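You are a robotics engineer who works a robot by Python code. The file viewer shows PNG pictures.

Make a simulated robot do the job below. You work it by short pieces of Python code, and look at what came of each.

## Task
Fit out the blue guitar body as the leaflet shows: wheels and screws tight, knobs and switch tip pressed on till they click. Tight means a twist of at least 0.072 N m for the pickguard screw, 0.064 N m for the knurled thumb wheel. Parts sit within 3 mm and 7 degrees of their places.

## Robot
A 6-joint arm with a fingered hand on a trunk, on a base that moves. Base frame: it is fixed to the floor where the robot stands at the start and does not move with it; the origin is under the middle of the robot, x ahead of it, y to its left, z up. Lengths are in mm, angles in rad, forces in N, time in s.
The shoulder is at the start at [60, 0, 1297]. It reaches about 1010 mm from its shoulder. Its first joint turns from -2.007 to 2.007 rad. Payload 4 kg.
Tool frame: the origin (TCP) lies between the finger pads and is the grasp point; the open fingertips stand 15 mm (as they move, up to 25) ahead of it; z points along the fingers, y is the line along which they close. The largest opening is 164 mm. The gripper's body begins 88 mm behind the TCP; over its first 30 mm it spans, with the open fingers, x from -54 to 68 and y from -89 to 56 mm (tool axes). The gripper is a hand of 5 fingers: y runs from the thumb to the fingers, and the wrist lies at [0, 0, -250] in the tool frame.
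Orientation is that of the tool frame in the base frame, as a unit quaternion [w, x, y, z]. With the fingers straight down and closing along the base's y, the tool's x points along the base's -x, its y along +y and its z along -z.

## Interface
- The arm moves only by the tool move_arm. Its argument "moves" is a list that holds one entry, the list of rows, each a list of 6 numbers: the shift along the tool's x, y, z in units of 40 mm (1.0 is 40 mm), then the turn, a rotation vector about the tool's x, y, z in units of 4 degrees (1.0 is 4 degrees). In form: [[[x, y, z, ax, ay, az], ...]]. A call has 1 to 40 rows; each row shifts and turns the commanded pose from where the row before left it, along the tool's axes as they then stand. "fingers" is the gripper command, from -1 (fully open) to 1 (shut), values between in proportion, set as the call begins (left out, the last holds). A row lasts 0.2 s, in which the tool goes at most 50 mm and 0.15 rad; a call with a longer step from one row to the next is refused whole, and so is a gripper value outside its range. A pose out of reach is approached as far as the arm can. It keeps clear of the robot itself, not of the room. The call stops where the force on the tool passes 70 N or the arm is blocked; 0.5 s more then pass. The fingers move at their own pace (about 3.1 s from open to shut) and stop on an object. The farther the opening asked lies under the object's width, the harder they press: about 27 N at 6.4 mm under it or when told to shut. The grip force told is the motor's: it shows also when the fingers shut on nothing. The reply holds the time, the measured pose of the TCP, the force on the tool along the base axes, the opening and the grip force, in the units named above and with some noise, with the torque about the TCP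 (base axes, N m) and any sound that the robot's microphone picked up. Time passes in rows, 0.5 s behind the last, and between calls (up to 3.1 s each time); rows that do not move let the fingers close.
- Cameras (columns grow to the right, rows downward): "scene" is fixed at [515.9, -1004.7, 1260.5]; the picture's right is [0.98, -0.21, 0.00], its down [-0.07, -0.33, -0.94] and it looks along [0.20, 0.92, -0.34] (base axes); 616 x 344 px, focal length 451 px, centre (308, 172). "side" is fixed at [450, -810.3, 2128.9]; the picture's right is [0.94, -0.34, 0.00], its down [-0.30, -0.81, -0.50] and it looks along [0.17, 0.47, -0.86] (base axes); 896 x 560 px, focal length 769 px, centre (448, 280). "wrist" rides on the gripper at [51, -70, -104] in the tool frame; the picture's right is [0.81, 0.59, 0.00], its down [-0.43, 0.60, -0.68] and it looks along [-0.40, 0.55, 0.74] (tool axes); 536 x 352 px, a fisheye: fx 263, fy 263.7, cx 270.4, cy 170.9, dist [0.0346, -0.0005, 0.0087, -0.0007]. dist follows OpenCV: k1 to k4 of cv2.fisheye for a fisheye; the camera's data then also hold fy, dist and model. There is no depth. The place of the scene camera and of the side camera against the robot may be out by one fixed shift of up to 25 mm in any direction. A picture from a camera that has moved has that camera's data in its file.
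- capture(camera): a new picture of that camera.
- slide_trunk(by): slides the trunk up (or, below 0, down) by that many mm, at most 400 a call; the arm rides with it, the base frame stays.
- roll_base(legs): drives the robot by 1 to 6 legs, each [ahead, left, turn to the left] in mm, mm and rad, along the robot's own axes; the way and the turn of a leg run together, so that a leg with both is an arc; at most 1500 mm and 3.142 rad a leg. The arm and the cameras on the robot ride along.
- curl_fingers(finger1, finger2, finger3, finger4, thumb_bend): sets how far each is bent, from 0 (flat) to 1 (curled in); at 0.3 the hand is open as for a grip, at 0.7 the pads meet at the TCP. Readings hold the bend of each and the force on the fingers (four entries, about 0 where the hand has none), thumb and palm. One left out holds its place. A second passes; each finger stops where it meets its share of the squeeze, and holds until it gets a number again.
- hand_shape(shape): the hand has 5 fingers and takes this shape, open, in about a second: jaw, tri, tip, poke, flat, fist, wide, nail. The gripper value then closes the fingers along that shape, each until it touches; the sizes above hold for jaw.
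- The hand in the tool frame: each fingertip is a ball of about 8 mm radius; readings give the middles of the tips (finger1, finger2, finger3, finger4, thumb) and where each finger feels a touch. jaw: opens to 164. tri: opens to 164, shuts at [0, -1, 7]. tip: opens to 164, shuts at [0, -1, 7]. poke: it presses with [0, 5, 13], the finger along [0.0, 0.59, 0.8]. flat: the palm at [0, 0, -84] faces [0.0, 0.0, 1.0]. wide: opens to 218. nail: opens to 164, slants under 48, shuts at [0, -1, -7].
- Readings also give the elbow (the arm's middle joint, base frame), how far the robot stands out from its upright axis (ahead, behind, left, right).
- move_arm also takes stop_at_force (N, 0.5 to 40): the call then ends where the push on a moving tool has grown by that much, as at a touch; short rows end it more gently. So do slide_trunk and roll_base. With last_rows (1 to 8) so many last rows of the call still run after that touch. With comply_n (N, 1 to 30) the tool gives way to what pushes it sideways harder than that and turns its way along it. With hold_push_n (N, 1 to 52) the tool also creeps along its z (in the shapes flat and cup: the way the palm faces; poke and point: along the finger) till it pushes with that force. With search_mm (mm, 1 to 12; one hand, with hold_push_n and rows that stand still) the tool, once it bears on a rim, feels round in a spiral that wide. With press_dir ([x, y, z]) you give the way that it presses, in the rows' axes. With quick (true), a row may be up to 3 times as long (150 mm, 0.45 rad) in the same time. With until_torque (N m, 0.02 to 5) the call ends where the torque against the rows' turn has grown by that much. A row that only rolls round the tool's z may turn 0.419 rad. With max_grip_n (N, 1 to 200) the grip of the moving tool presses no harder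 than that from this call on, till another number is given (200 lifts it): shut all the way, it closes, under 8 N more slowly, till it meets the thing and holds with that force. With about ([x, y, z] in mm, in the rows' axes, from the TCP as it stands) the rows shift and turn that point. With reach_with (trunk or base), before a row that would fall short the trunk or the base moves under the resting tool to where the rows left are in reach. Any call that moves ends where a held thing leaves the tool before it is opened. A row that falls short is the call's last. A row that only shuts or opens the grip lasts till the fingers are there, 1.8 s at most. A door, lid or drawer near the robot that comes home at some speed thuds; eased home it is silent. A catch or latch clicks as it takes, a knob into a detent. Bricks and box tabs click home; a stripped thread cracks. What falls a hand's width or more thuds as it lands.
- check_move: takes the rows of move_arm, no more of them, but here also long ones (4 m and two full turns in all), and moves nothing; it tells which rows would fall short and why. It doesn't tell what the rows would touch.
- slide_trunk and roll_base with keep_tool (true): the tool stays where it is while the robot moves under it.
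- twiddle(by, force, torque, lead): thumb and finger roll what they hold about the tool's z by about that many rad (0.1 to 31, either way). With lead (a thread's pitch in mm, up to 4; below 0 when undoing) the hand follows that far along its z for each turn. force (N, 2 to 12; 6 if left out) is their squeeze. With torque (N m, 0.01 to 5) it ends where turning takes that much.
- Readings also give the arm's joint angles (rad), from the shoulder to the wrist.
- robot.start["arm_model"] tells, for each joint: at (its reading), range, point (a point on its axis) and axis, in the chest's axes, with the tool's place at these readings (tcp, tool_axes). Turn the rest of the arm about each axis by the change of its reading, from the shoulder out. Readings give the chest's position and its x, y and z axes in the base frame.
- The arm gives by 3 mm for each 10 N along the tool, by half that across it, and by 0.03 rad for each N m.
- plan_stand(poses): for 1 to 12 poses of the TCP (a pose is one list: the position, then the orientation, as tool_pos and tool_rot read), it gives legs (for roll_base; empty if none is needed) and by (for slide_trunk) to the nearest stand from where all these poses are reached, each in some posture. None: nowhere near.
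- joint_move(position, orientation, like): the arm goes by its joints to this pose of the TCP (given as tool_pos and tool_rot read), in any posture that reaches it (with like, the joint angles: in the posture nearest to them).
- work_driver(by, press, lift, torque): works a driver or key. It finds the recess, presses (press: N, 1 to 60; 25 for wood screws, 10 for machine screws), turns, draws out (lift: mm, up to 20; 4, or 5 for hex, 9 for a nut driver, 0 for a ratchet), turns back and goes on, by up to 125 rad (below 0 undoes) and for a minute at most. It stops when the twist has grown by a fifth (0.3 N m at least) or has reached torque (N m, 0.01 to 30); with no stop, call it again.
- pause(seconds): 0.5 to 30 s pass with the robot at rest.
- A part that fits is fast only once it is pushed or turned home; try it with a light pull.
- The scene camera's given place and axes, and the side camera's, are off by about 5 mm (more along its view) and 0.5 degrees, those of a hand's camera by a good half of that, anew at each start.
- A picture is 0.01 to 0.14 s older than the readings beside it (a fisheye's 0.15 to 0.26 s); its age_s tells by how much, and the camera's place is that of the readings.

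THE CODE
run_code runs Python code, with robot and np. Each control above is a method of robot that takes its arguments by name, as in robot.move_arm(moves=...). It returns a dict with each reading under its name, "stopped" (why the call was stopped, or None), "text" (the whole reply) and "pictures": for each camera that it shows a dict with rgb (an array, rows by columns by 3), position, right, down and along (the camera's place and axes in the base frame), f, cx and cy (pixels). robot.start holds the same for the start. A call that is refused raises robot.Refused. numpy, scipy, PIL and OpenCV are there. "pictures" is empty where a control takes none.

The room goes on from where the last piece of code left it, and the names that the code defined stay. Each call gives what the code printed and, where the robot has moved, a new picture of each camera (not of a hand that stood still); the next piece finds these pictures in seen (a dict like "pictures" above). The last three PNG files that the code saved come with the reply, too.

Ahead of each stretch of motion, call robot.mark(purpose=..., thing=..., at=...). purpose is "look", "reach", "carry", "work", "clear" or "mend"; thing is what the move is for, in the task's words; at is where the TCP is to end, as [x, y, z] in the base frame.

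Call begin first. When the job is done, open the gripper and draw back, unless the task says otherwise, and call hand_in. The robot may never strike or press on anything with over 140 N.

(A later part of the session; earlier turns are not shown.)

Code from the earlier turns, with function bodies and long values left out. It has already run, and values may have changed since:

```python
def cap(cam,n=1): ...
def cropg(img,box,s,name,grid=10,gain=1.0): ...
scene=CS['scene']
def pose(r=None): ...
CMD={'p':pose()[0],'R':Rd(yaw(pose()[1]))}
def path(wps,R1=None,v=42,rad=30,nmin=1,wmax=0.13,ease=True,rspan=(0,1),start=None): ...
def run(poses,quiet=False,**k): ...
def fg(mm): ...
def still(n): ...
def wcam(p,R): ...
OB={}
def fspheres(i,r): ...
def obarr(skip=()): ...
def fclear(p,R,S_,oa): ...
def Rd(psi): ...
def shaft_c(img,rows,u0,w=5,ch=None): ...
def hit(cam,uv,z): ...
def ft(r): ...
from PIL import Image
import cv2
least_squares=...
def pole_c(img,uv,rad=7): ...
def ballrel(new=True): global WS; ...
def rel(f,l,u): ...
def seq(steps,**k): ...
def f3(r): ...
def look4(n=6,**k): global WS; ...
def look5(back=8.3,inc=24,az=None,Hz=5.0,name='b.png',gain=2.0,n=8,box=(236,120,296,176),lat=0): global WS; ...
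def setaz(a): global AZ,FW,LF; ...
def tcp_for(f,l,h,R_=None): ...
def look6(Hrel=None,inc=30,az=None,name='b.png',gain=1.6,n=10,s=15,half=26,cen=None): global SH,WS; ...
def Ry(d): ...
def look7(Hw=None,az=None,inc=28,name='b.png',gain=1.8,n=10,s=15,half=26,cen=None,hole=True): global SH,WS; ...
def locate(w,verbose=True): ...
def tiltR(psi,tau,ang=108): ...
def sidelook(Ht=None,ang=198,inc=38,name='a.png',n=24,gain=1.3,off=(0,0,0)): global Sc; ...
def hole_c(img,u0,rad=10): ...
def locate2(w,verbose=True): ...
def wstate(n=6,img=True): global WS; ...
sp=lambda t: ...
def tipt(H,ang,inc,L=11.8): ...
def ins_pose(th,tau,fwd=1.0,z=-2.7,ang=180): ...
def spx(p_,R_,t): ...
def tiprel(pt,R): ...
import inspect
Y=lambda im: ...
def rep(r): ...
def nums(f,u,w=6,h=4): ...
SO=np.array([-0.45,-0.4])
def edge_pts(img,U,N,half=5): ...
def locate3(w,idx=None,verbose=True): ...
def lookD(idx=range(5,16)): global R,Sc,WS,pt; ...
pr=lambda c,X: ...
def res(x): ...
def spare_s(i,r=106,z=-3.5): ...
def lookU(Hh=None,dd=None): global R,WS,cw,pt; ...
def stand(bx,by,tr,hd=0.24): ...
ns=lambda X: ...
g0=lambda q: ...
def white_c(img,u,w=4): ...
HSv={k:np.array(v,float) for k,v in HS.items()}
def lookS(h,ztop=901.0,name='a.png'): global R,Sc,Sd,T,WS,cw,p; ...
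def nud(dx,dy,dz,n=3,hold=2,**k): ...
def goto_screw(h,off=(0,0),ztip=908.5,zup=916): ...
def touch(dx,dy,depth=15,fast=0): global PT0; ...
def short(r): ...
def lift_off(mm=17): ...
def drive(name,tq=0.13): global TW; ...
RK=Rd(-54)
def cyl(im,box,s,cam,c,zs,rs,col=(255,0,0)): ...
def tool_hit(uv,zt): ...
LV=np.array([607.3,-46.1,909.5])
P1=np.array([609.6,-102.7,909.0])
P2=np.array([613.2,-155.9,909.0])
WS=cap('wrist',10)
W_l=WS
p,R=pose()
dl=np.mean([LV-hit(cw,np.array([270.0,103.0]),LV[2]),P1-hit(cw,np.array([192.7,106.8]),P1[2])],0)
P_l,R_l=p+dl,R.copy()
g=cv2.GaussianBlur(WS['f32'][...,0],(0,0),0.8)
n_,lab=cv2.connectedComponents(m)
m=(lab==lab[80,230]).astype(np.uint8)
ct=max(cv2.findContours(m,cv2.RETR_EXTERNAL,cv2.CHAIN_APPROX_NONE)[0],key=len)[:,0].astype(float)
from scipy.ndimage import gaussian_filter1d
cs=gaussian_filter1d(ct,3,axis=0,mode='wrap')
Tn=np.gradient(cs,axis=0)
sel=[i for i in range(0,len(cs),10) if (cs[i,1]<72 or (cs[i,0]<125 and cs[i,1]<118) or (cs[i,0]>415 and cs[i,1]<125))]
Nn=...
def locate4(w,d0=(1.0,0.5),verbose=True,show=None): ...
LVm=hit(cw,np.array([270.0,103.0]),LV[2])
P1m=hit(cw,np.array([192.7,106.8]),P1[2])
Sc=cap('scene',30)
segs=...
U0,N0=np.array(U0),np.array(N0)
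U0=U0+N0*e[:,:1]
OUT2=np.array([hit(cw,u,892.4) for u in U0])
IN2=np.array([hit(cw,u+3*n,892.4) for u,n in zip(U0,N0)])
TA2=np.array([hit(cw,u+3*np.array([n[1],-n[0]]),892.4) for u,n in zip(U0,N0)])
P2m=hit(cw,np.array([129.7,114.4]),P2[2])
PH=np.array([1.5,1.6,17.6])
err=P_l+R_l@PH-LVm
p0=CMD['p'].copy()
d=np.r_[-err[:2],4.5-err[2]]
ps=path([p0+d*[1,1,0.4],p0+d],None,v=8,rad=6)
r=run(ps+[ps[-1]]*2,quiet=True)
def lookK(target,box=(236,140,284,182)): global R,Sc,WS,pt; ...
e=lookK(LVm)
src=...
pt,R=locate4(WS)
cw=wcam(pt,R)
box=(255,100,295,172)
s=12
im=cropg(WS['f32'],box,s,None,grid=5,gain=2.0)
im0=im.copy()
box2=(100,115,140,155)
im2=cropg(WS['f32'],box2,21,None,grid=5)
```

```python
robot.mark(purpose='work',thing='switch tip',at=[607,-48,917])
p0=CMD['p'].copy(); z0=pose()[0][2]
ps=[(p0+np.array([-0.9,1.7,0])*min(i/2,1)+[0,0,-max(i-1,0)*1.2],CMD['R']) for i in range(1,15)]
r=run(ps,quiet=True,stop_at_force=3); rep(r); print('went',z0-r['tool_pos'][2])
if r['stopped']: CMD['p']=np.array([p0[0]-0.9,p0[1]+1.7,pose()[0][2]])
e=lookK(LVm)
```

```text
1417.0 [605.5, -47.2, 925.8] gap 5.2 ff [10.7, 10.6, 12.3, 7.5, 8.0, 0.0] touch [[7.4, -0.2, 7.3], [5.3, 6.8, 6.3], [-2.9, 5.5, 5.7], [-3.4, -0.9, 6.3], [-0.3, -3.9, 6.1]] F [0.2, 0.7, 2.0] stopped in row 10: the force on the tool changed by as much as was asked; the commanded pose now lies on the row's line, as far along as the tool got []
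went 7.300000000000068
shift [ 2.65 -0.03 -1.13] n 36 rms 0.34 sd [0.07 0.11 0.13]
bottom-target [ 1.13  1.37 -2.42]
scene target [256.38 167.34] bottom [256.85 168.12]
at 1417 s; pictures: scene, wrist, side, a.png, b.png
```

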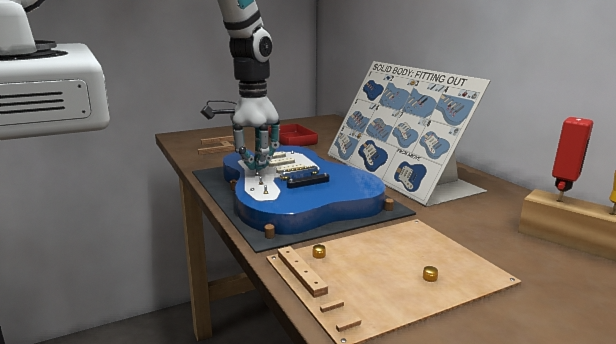

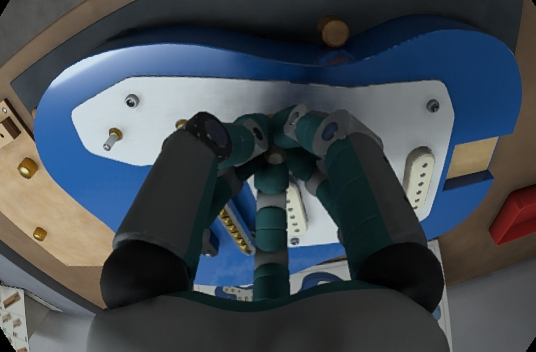

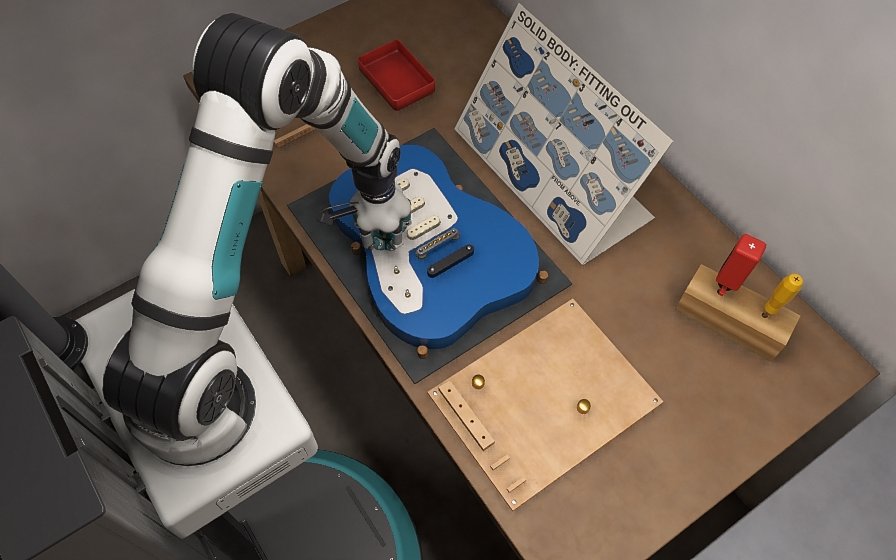

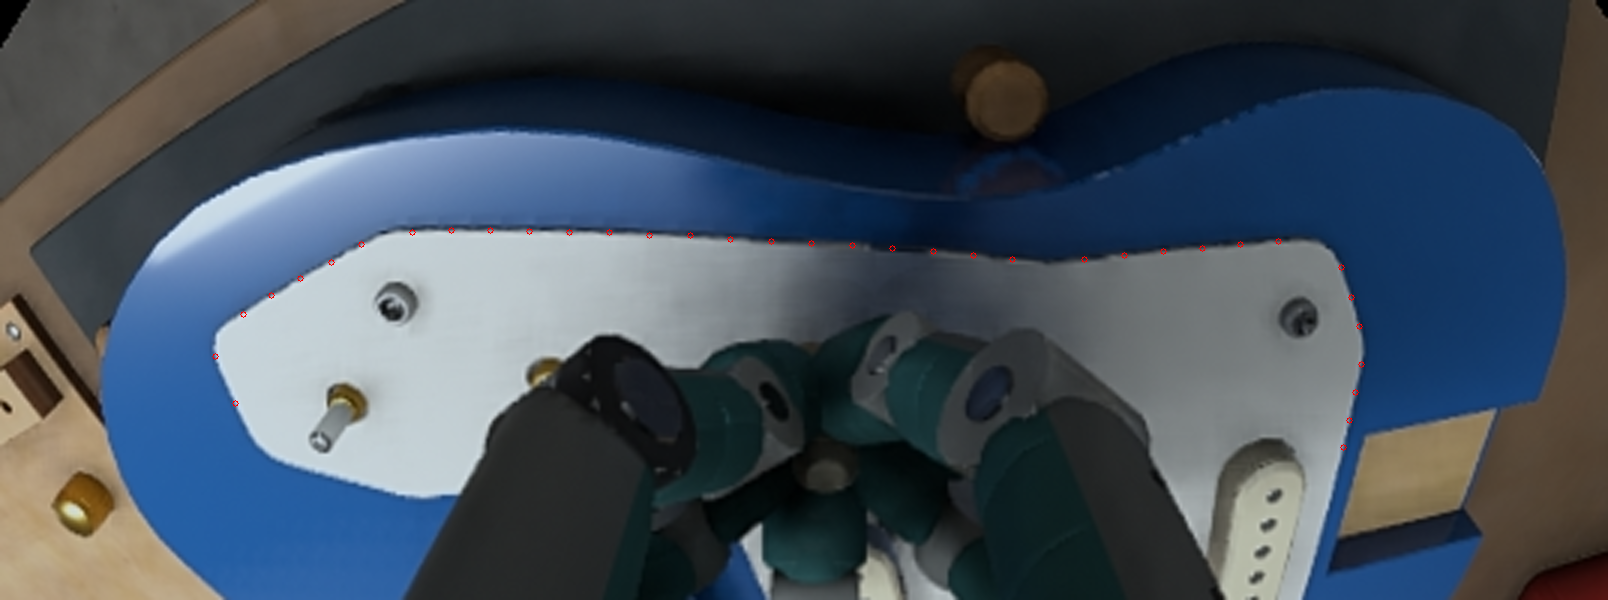

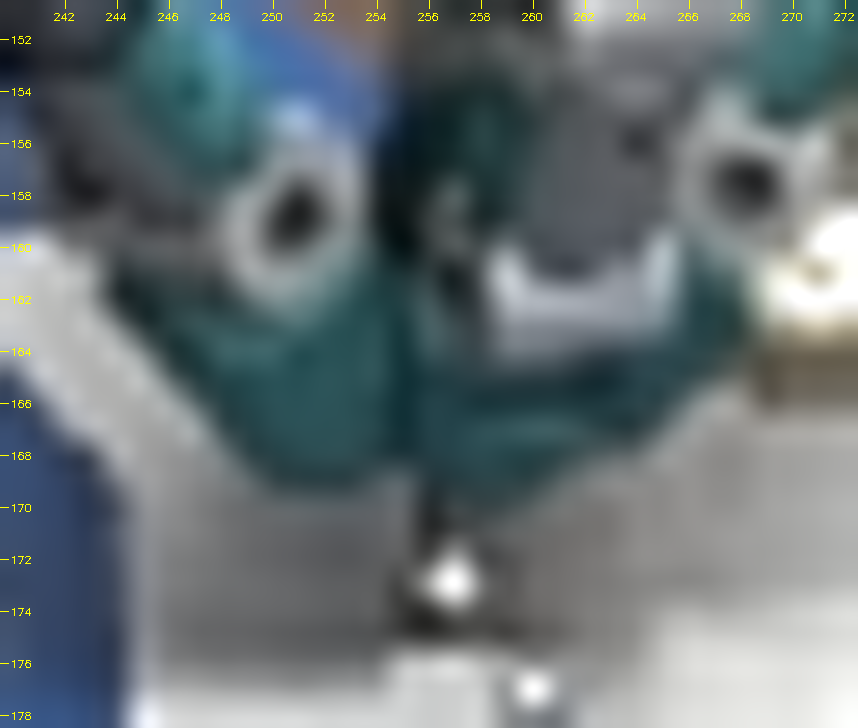

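```python
z0=pose()[0][2]
r=run(still(6),quiet=True,hold_push_n=18,search_mm=3); print(r['text']); print('went',z0-r['tool_pos'][2])
e=lookK(LVm)
```

```text
t: 1421.6
tool_pos: [606.6, -48.6, 913.8]
tool_rot: [0.002, 0.453, 0.892, 0.006]
wrist_force: [-0.7, -0.3, 5.2]
mean force: [-0.16, 0.21, 5.23]
wrist_torque: [0.03, -0.01, -0.04]
finger_gap: 5.6
finger_force: 9.5
shape: jaw
bend: [0.69, 0.68, 0.69, 0.7, 0.69]
finger forces: [9.5, 10.6, 10.4, 9.5, 10.6, 0.1]
fingertips: [[10.7, -3.6, 5.4], [7.4, 10.2, 7.5], [-7.3, 8.6, 7.4], [-8.9, -2.7, 6.3], [0.1, -9.5, 5.2]]
touch: [[7.6, -1.1, 5.6], [3.9, 6.2, 6.2], [-2.7, 5.1, 6.1], [-3.9, -1.4, 6.7], [0.4, -4.6, 6.1]]
joint angles: [-0.529, 0.78, 0.0, 1.955, 0.0, 0.393, 0.154]
elbow: [465.0, -191.8, 1521.5]
joints allow a turn about the tool's z of: [2.793, -3.142]
the tool went since the first touch: [0.8, -1.0, -11.3]
trunk travel left (down, up): [-825.0, 165.0]
robot x, y, heading: [209.5, -403.3, 0.256]
stands out: [529.0, 338.0, 317.0, 315.0]
chest position: [212.0, -398.2, 1297.0]
chest axes: [[0.9672, 0.2539, -0.0012], [-0.2539, 0.9672, -0.0018], [0.0007, 0.002, 1.0]]
heard: snap
stopped in row 6: it sank and bears again, or is held from two sides; the commanded pose is now the measured one
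went 12.0
shift [ 1.3  -0.65 -0.52] n 34 rms 0.43 sd [0.07 0.12 0.12]
bottom-target [  0.93  -0.55 -13.79]
scene target [256.38 167.34] bottom [257.03 173.15]
at 1422 s; pictures: scene, wrist, side, a.png, b.png
```

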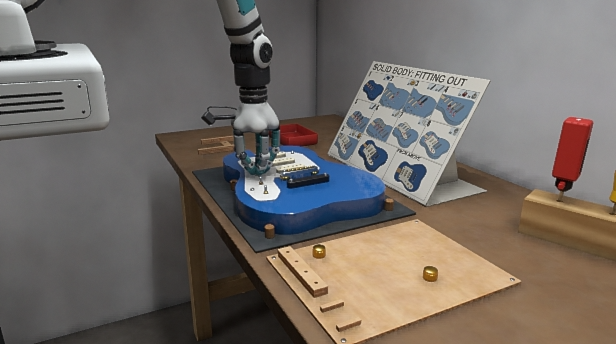

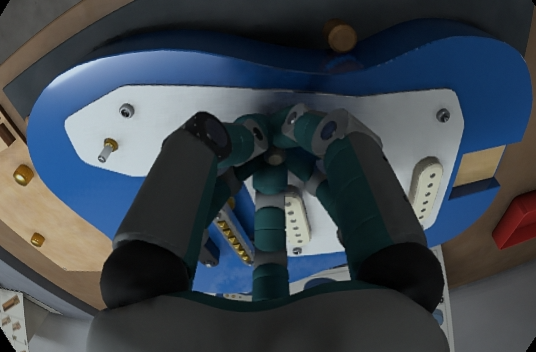

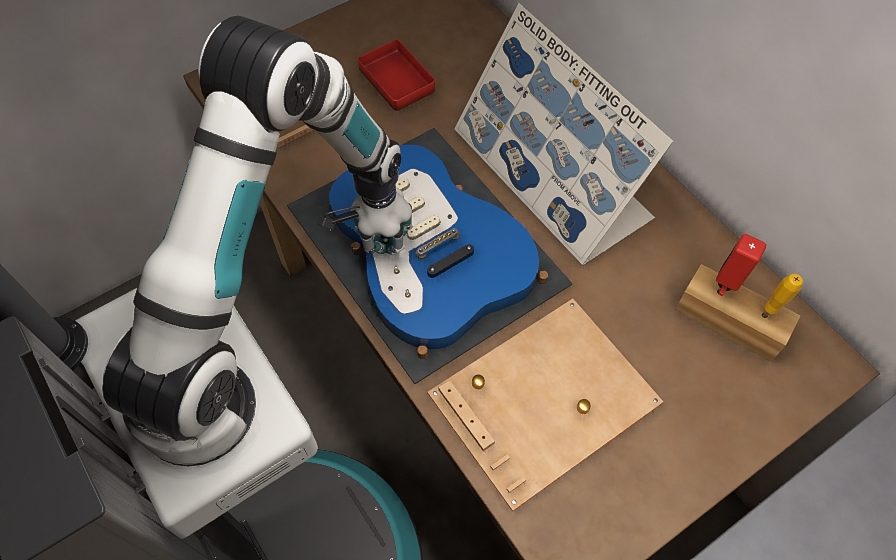

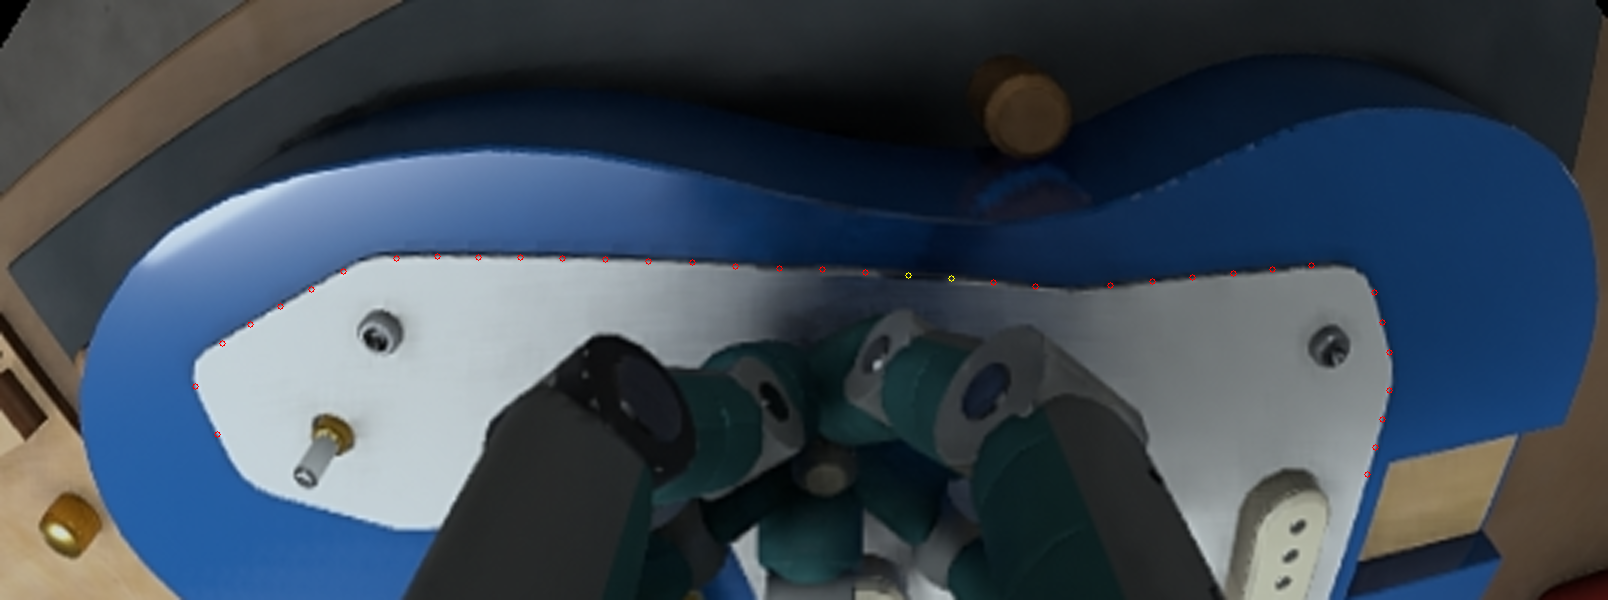

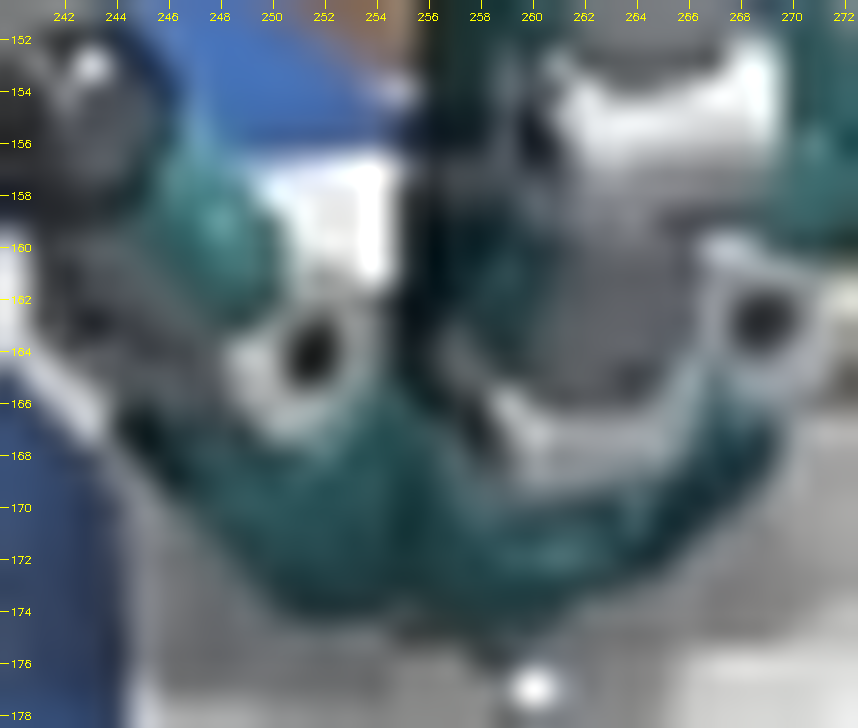

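```python
z0=pose()[0][2]
r=nud(0,0,3.0,n=3,hold=3); print(r['tool_pos'][2]-z0)
```

```text
1423.1 [606.8, -48.5, 914.3] F [0.3, 0.4, -0.9] M [0.0, -0.04, -0.01] palm 0.0 None ['mean force: [-0.26, -0.15, -1.16]']
0.5
at 1423 s; pictures: scene, wrist, side
```

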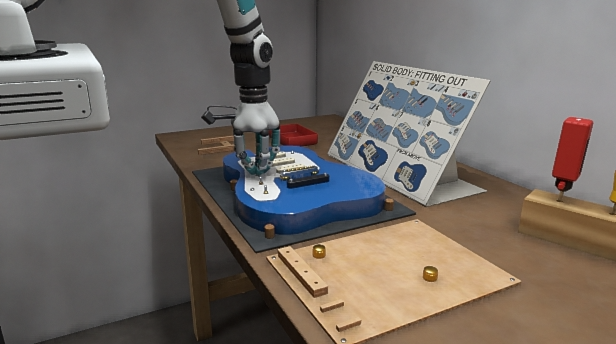

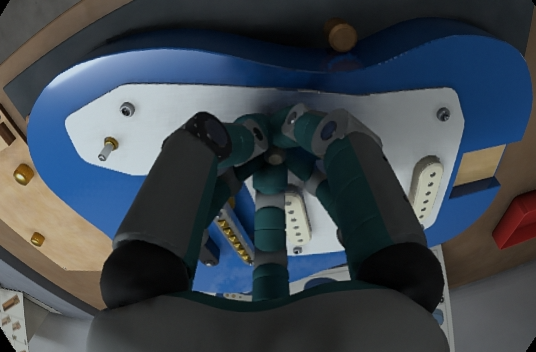

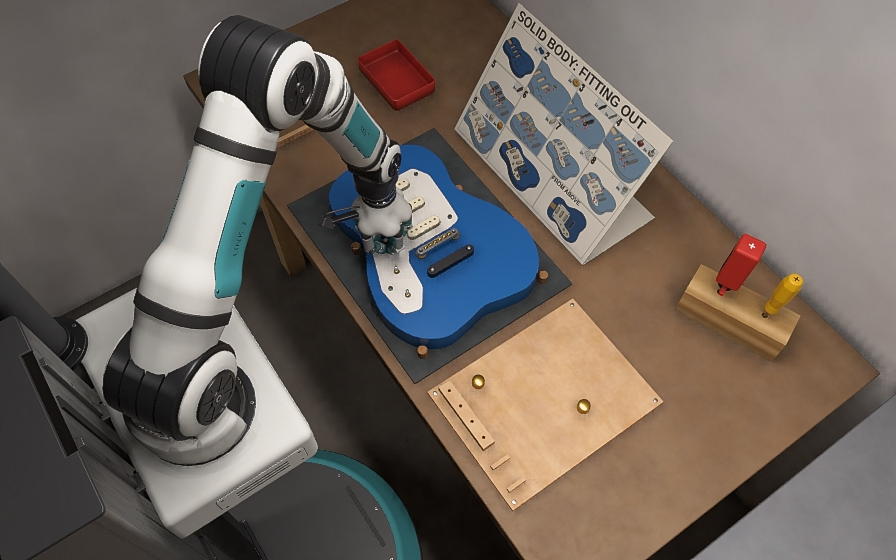

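```python
OB['tipon']=[(LVm[:2],LVm[:2],6.5,916)]; OB['sc4']=[(HSv['h4'][:2],HSv['h4'][:2],4.8,897)]
KN=np.array([679.5,-345.0]); KF=np.array([832.9,-449.5])
def jclear(p_,psi,r_,skip):
    oa=obarr(skip); return min(fclear(p_,Rd(psi),fspheres(i,r_),oa) for i in range(5))
for psi in (-54,-64,-76):
    print(psi,'kN',[jclear(np.r_[KN,862.5],psi,r_,('knobN','tip')) for r_ in (19.5,25,27)],'p1',[jclear(np.r_[P1m[:2],912],psi,r_,('pot1p','body')) for r_ in (19.5,25)])
OB2=dict(OB)
robot.mark(purpose='clear',thing='switch tip',at=[607,-48,960])
r=run(still(3),quiet=True,fingers=fg(34)); rep(r)
```

```text
-54 kN [(4.7, 'strip'), (0.9, 'strip'), (-0.4, 'strip')] p1 [(9.6, 'sc4'), (6.4, 'sc4')]
-64 kN [(3.5, 'strip'), (-0.4, 'strip'), (-1.9, 'strip')] p1 [(11.9, 'pot2p'), (8.2, 'pot2p')]
-76 kN [(3.0, 'strip'), (-1.0, 'strip'), (-2.5, 'strip')] p1 [(12.4, 'sc4'), (8.9, 'pot2p')]
1424.9 [607.0, -48.4, 914.6] gap 34.9 ff [0.0, 0.0, 0.0, 0.1, 0.0, 0.0] touch None F [-0.4, -0.3, 0.7] None []
at 1425 s; pictures: scene, wrist, side
```

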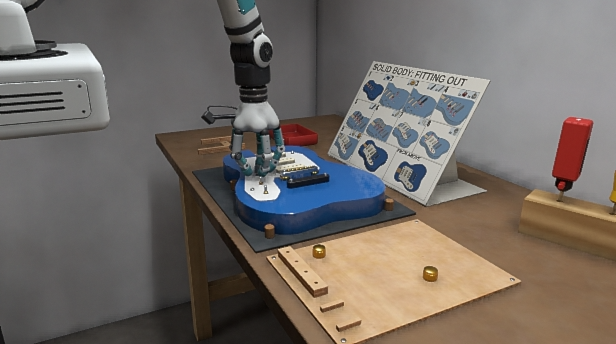

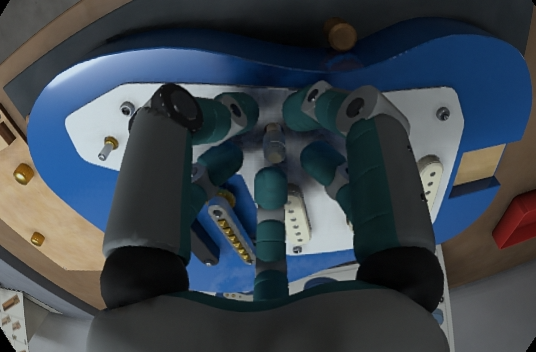

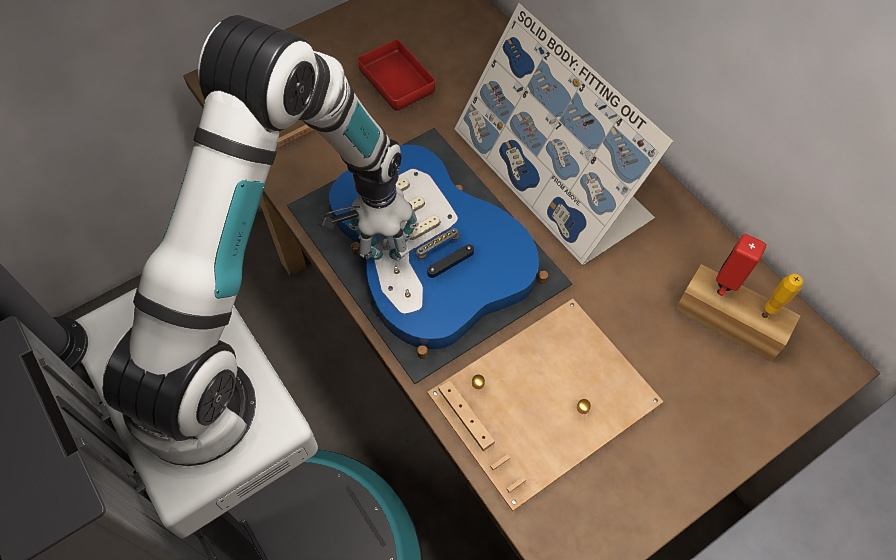

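```python
print([jclear(np.r_[KN,862.5],-40,r_,('knobN','tip')) for r_ in (19.5,25,27)],[jclear(np.r_[P1m[:2],912],-40,r_,('pot1p','body')) for r_ in (19.5,25)])
RN=Rd(-40); robot.mark(purpose='reach',thing='gold knob',at=[680,-345,863])
p,R=pose(); CMD['p']=p.copy()
ps=path([p+[0,0,48],[KN[0],KN[1],958],[KN[0],KN[1],893]],RN,v=32,rad=28,rspan=(0.2,0.8))
print([tuple(int(v) for v in np.round(x[0])) for x in ps])
r=run(ps+[ps[-1]],quiet=True); rep(r); print(r['joint angles'])
def knob_view(c,zb=845.3,name='a.png',gain=1.2,half=36):
    global WS,p,R,cw
    WS=cap('wrist',8); p,R=pose(); cw=wcam(p,R)
    u=pr(cw,np.r_[c[:2],zb+9]); box=(int(u[0])-half,int(u[1])-half,int(u[0])+half,int(u[1])+half); s=10
    im=cropg(WS['f32'],box,s,None,grid=5,gain=gain); im0=im.copy(); cyl(im,box,s,cw,c,(zb,zb+14.5),(11.3,11.3))
    Image.fromarray(np.hstack([im,im0])).save(name); print('px base',np.round(pr(cw,np.r_[c[:2],zb]),1),'shoulder',np.round(pr(cw,np.r_[c[:2],zb+14.5]),1))
knob_view(KN)
```

```text
[(7.7, 'strip'), (4.3, 'strip'), (3.0, 'strip')] [(7.8, 'sc4'), (3.8, 'sc4')]
[(607, -48, 922), (607, -49, 946), (613, -72, 962), (620, -102, 962), (627, -132, 961), (635, -162, 961), (642, -193, 960), (650, -223, 960), (657, -253, 959), (664, -283, 959), (672, -313, 958), (678, -340, 948), (680, -345, 918), (680, -345, 899), (680, -345, 893)]
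1428.2 [678.9, -344.9, 890.0] gap 34.9 ff [0.1, 0.0, 0.0, 0.1, 0.0, 0.0] touch None F [0.0, 0.9, 0.1] None []
[0.166, 0.763, 0.0, 2.138, 0.045, 0.23, -0.826]
px base [269.5 111.9] shoulder [269.7 123.8]
at 1428 s; pictures: scene, wrist, side, a.png
```

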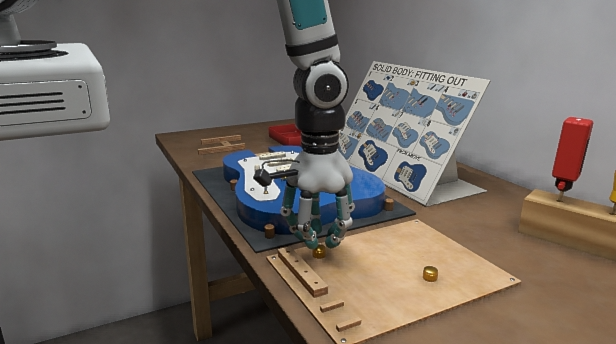

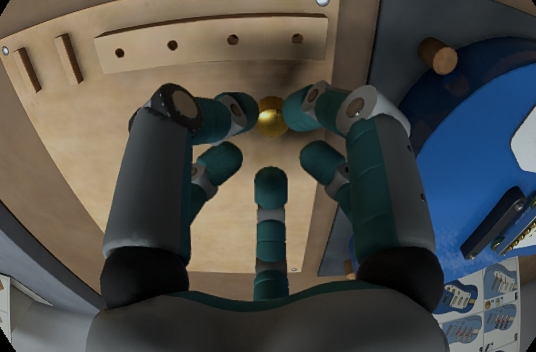

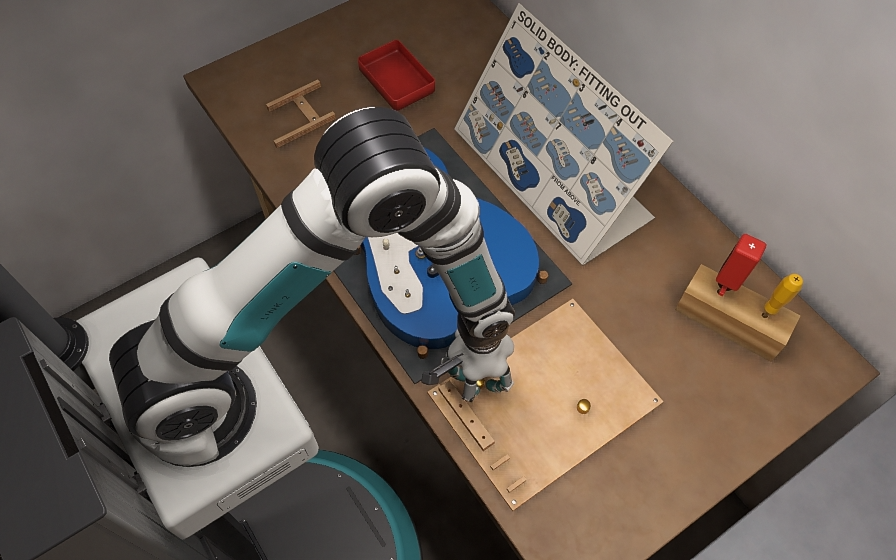

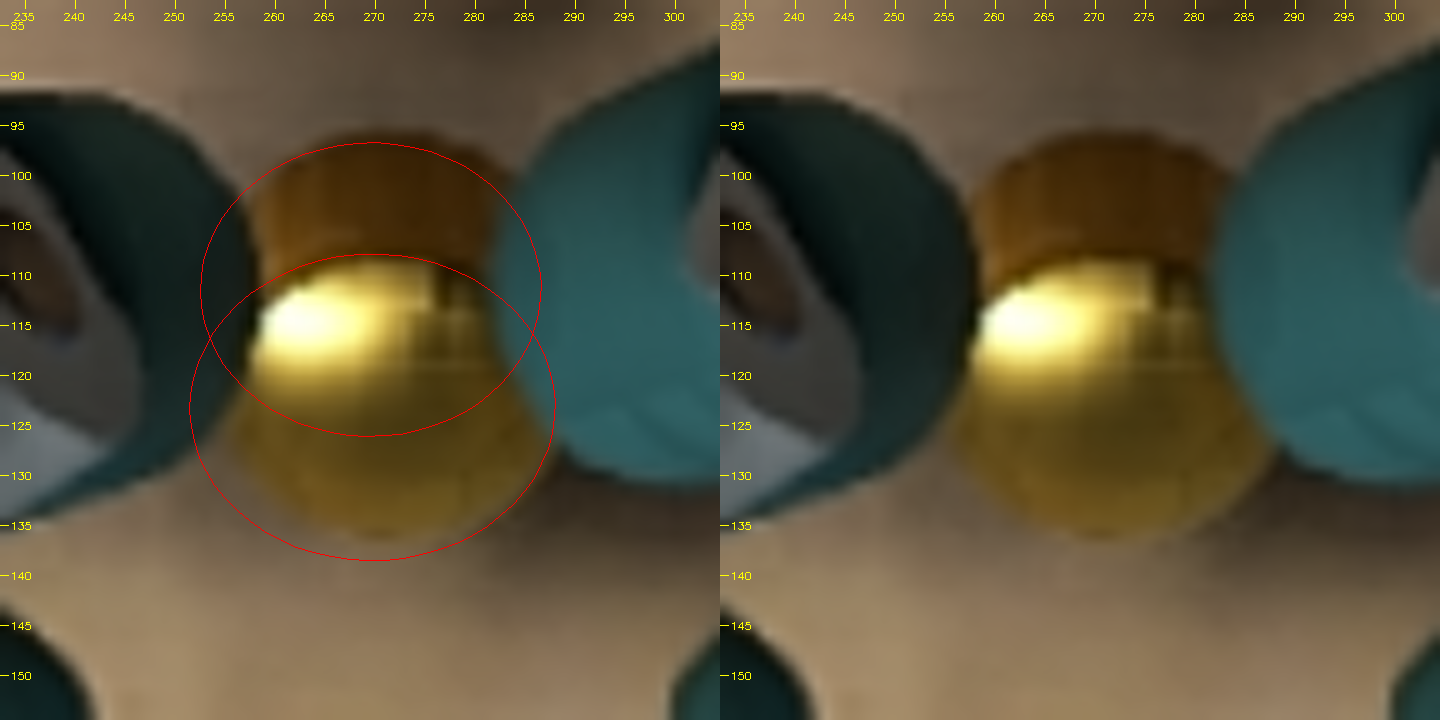

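```python
p0=CMD['p'].copy(); d=np.array([-0.6,0.8,862.6-p[2]])
ps=path([p0+d],None,v=7)
r=run(ps+[ps[-1]],quiet=True); rep(r)
if max(r['finger forces'])<1.5:
    r=run(still(6),quiet=True,fingers=1,max_grip_n=12); rep(r); print(r['fingertips'])
knob_view(pose()[0],gain=1.6,half=36)
```

```text
1429.9 [678.9, -343.9, 863.1] gap 34.9 ff [0.1, 0.0, 0.0, 0.0, 0.0, 0.0] touch None F [1.5, -0.2, 0.4] None []
1432.3 [679.0, -343.9, 863.2] gap 16.6 ff [11.0, 11.7, 11.8, 10.7, 11.9, 0.0] touch [[11.6, -4.4, 5.6], [5.3, 8.9, 6.2], [-5.8, 8.3, 7.3], [-10.9, -4.3, 5.2], [1.0, -12.3, 6.6]] F [0.2, -0.3, 0.2] None []
[[16.6, -4.9, 6.8], [9.6, 12.6, 6.1], [-8.4, 12.2, 7.9], [-15.8, -5.2, 5.5], [-0.8, -17.6, 7.2]]
px base [270.3 134.5] shoulder [270.6 150.1]
at 1432 s; pictures: scene, wrist, side, a.png
```

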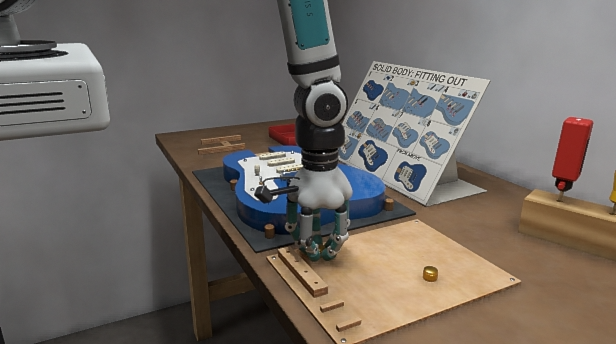

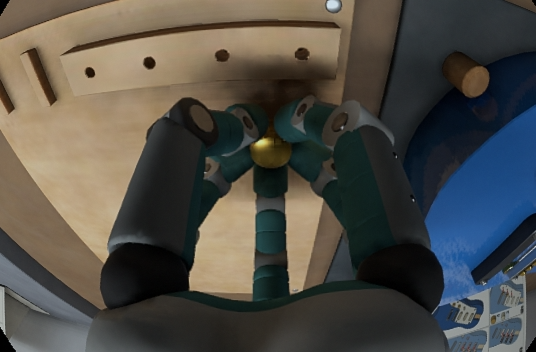

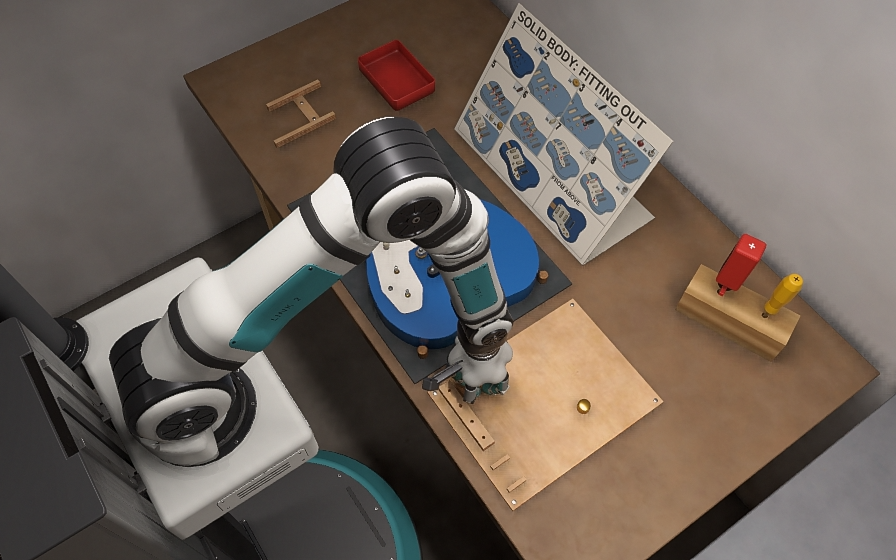

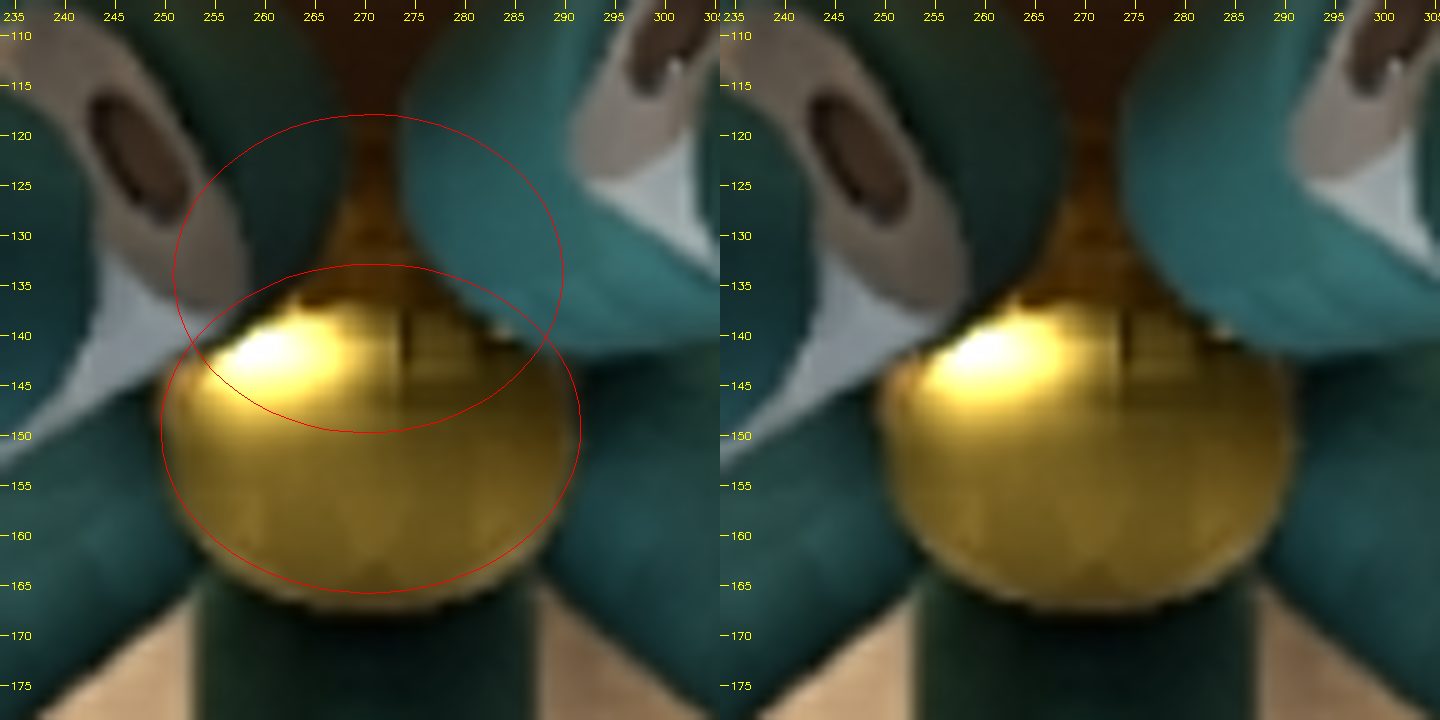

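```python
PH=np.array([0.0,-0.6,17.6]); robot.mark(purpose='carry',thing='gold knob',at=[609,-102,914])
p,R=pose(); p0=CMD['p'].copy(); print(p0-p)
tgt=P1m+[0,0,6.5]-RK@PH-np.array([1.2,0,0])
ps=path([p0+[0,0,88],[tgt[0],tgt[1],956],tgt],RK,v=32,rad=22,rspan=(0.25,0.8))
print([tuple(int(v) for v in np.round(x[0])) for x in ps])
r=run(ps+[ps[-1]]*2,quiet=True); rep(r); print(r['fingertips'])
e=lookK(P1m)
```

```text
[-0.1 -0.3  2.4]
[(679, -344, 873), (679, -344, 895), (679, -344, 925), (676, -335, 951), (668, -307, 954), (660, -279, 954), (652, -250, 955), (643, -222, 955), (635, -194, 955), (627, -165, 955), (619, -137, 956), (611, -109, 954), (609, -102, 939), (609, -102, 933)]
1435.6 [609.8, -102.3, 932.7] gap 16.6 ff [11.3, 11.1, 11.9, 11.0, 12.0, 0.1] touch [[11.1, -3.6, 6.5], [7.1, 9.1, 6.9], [-6.7, 8.6, 6.9], [-10.9, -4.3, 6.3], [1.2, -12.5, 7.0]] F [0.3, -0.8, -0.5] None []
[[16.6, -4.9, 6.8], [10.3, 12.1, 7.4], [-8.4, 12.2, 7.9], [-15.8, -5.2, 5.5], [-0.8, -17.6, 7.2]]
shift [ 0.71 -1.47 -2.35] n 35 rms 0.49 sd [0.09 0.14 0.18]
bottom-target [ 0.91 -1.53  3.75]
scene target [260.17 175.97] bottom [260.62 174.53]
at 1436 s; pictures: scene, wrist, side, a.png, b.png
```

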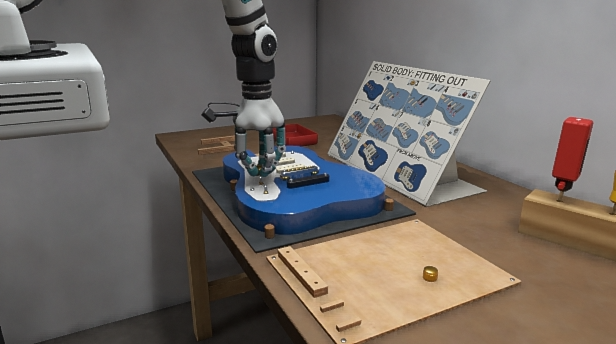

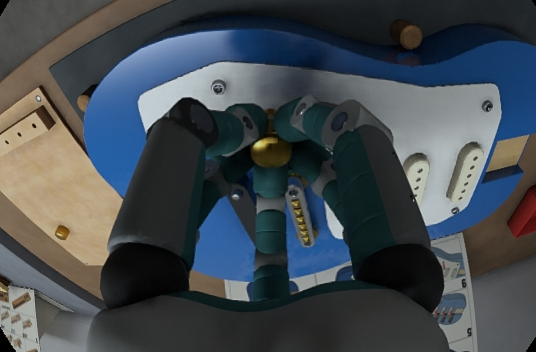

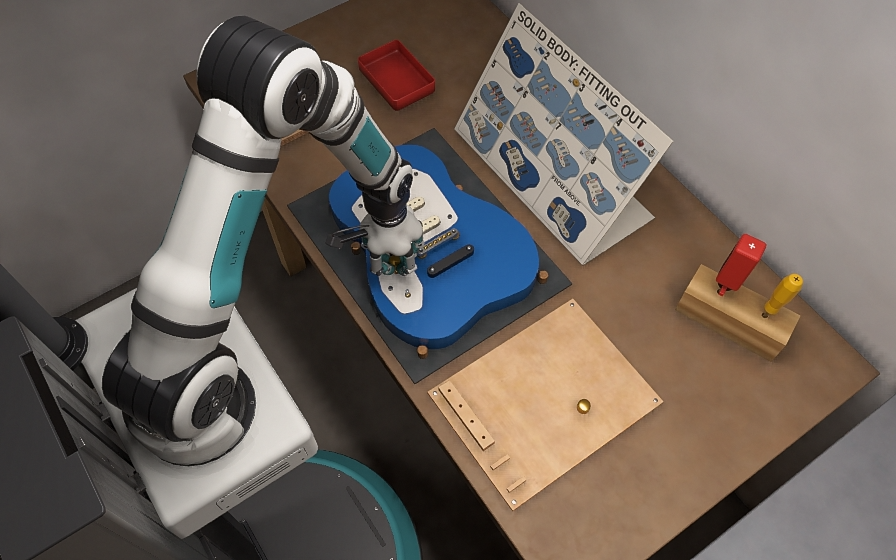

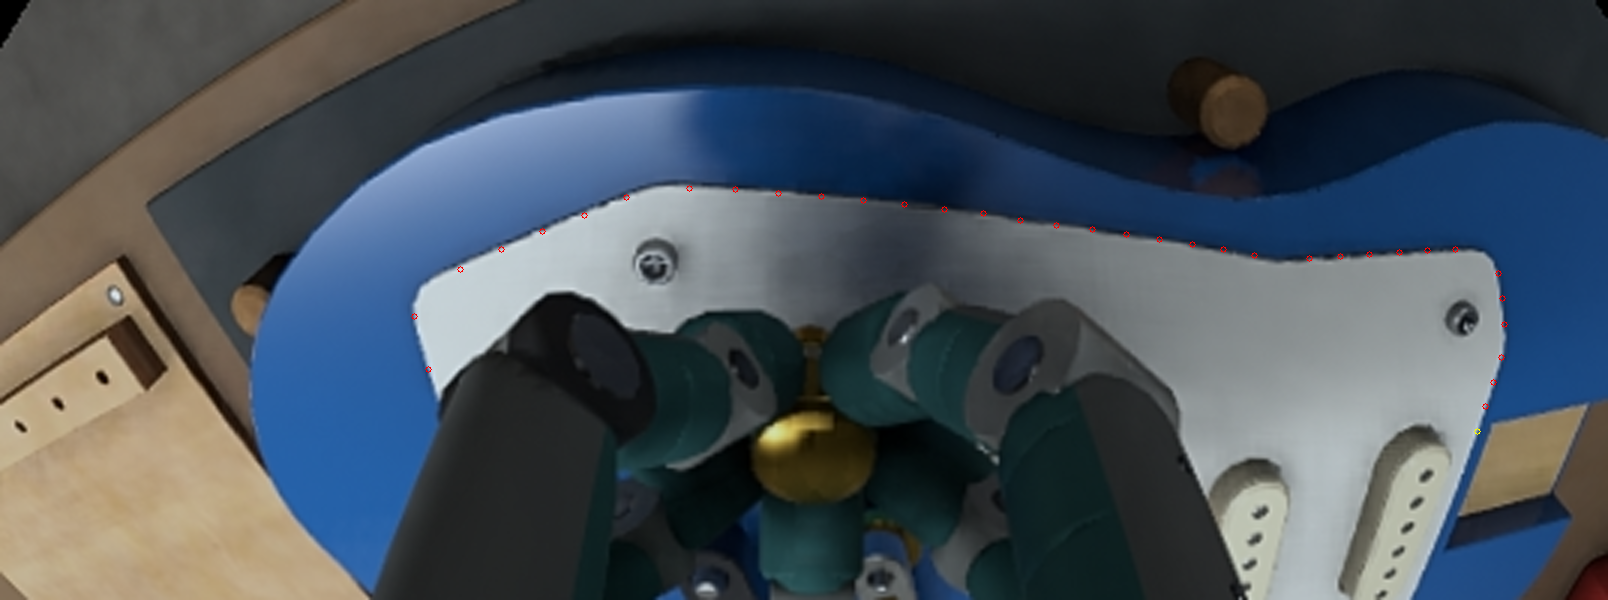

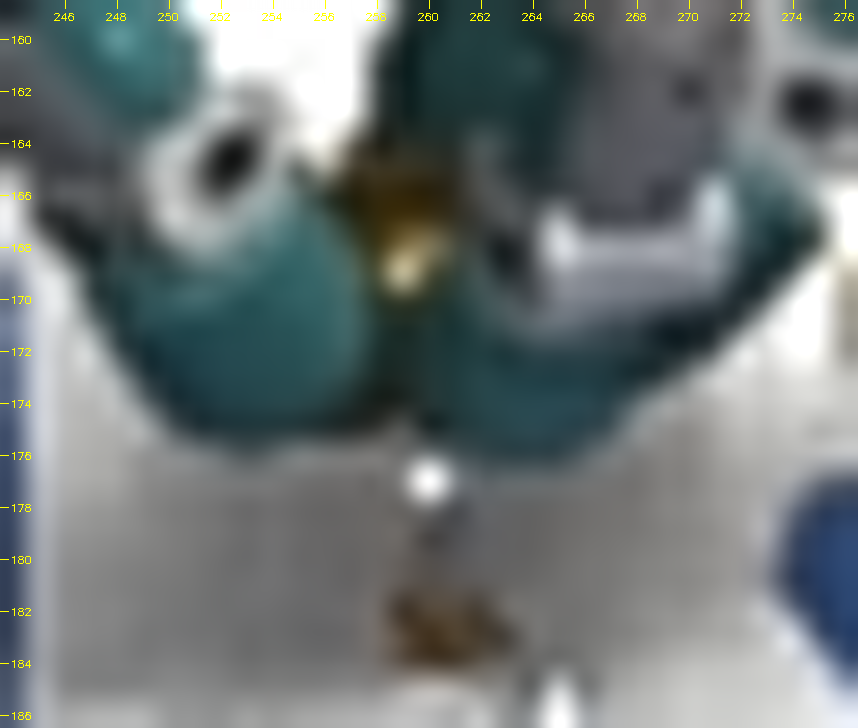

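```python
def axis_view(name='a.png'):
    p,R=pose(); cw=wcam(p,R); c=(p+R@PH)
    box=(252,96,290,172); s=12
    im=cropg(WS['f32'],box,s,None,grid=4,gain=2.0); im0=im.copy(); cyl(im,box,s,cw,c,(892.4,896.0),(4.5,4.5)); cyl(im,box,s,cw,c,(c[2]+14.5,),(11.3,),(0,255,0))
    Image.fromarray(np.hstack([im,im0])).save(name); print('axis px',np.round(pr(cw,np.r_[c[:2],892.4]),2))
axis_view()
```

```text
axis px [269.62 114.11]
at 1436 s; pictures: a.png
```

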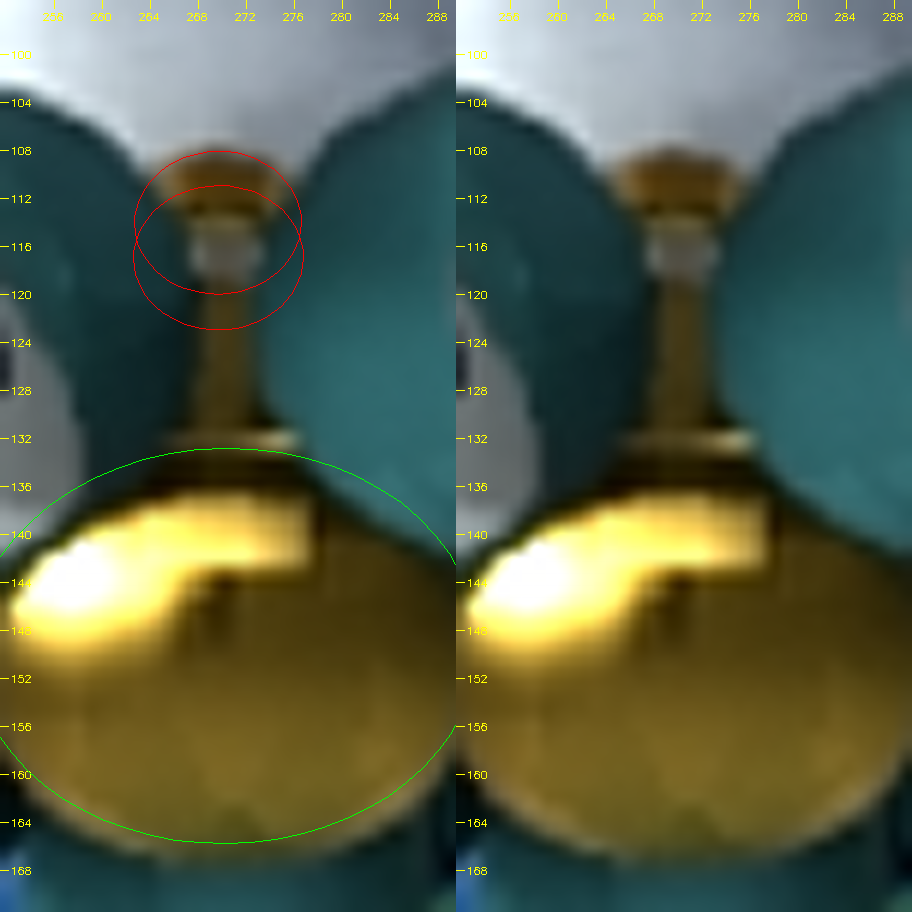

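```python
robot.mark(purpose='work',thing='gold knob',at=[609,-102,914])
def sink_on(dx,dy,n=17):
    p0=CMD['p'].copy(); z0=pose()[0][2]
    ps=[(p0+np.array([dx,dy,0])*min(i/2,1)+[0,0,-i*1.3],CMD['R']) for i in range(1,n+1)]
    r=run(ps,quiet=True,stop_at_force=3); rep(r); print('went',round(z0-r['tool_pos'][2],1))
    if r['stopped']: CMD['p']=np.array([p0[0]+dx,p0[1]+dy,pose()[0][2]])
    return r
r=sink_on(-0.6,0.3); e=lookK(P1m); axis_view()
```

```text
1437.9 [607.9, -101.8, 926.6] gap 16.6 ff [11.1, 11.1, 12.2, 11.5, 12.2, 0.0] touch [[11.2, -3.3, 6.3], [5.8, 8.9, 8.1], [-5.8, 8.0, 6.7], [-9.6, -4.0, 6.0], [0.9, -12.4, 7.3]] F [0.1, 0.0, -0.4] stopped in row 9: the force on the tool changed by as much as was asked; the commanded pose now lies on the row's line, as far along as the tool got []
went 6.1
shift [ 0.63 -0.55 -1.83] n 33 rms 0.47 sd [0.09 0.13 0.16]
bottom-target [-1.07 -0.1  -1.84]
scene target [260.17 175.97] bottom [259.71 176.82]
axis px [269.71 119.11]
at 1438 s; pictures: scene, wrist, side, b.png, a.png
```

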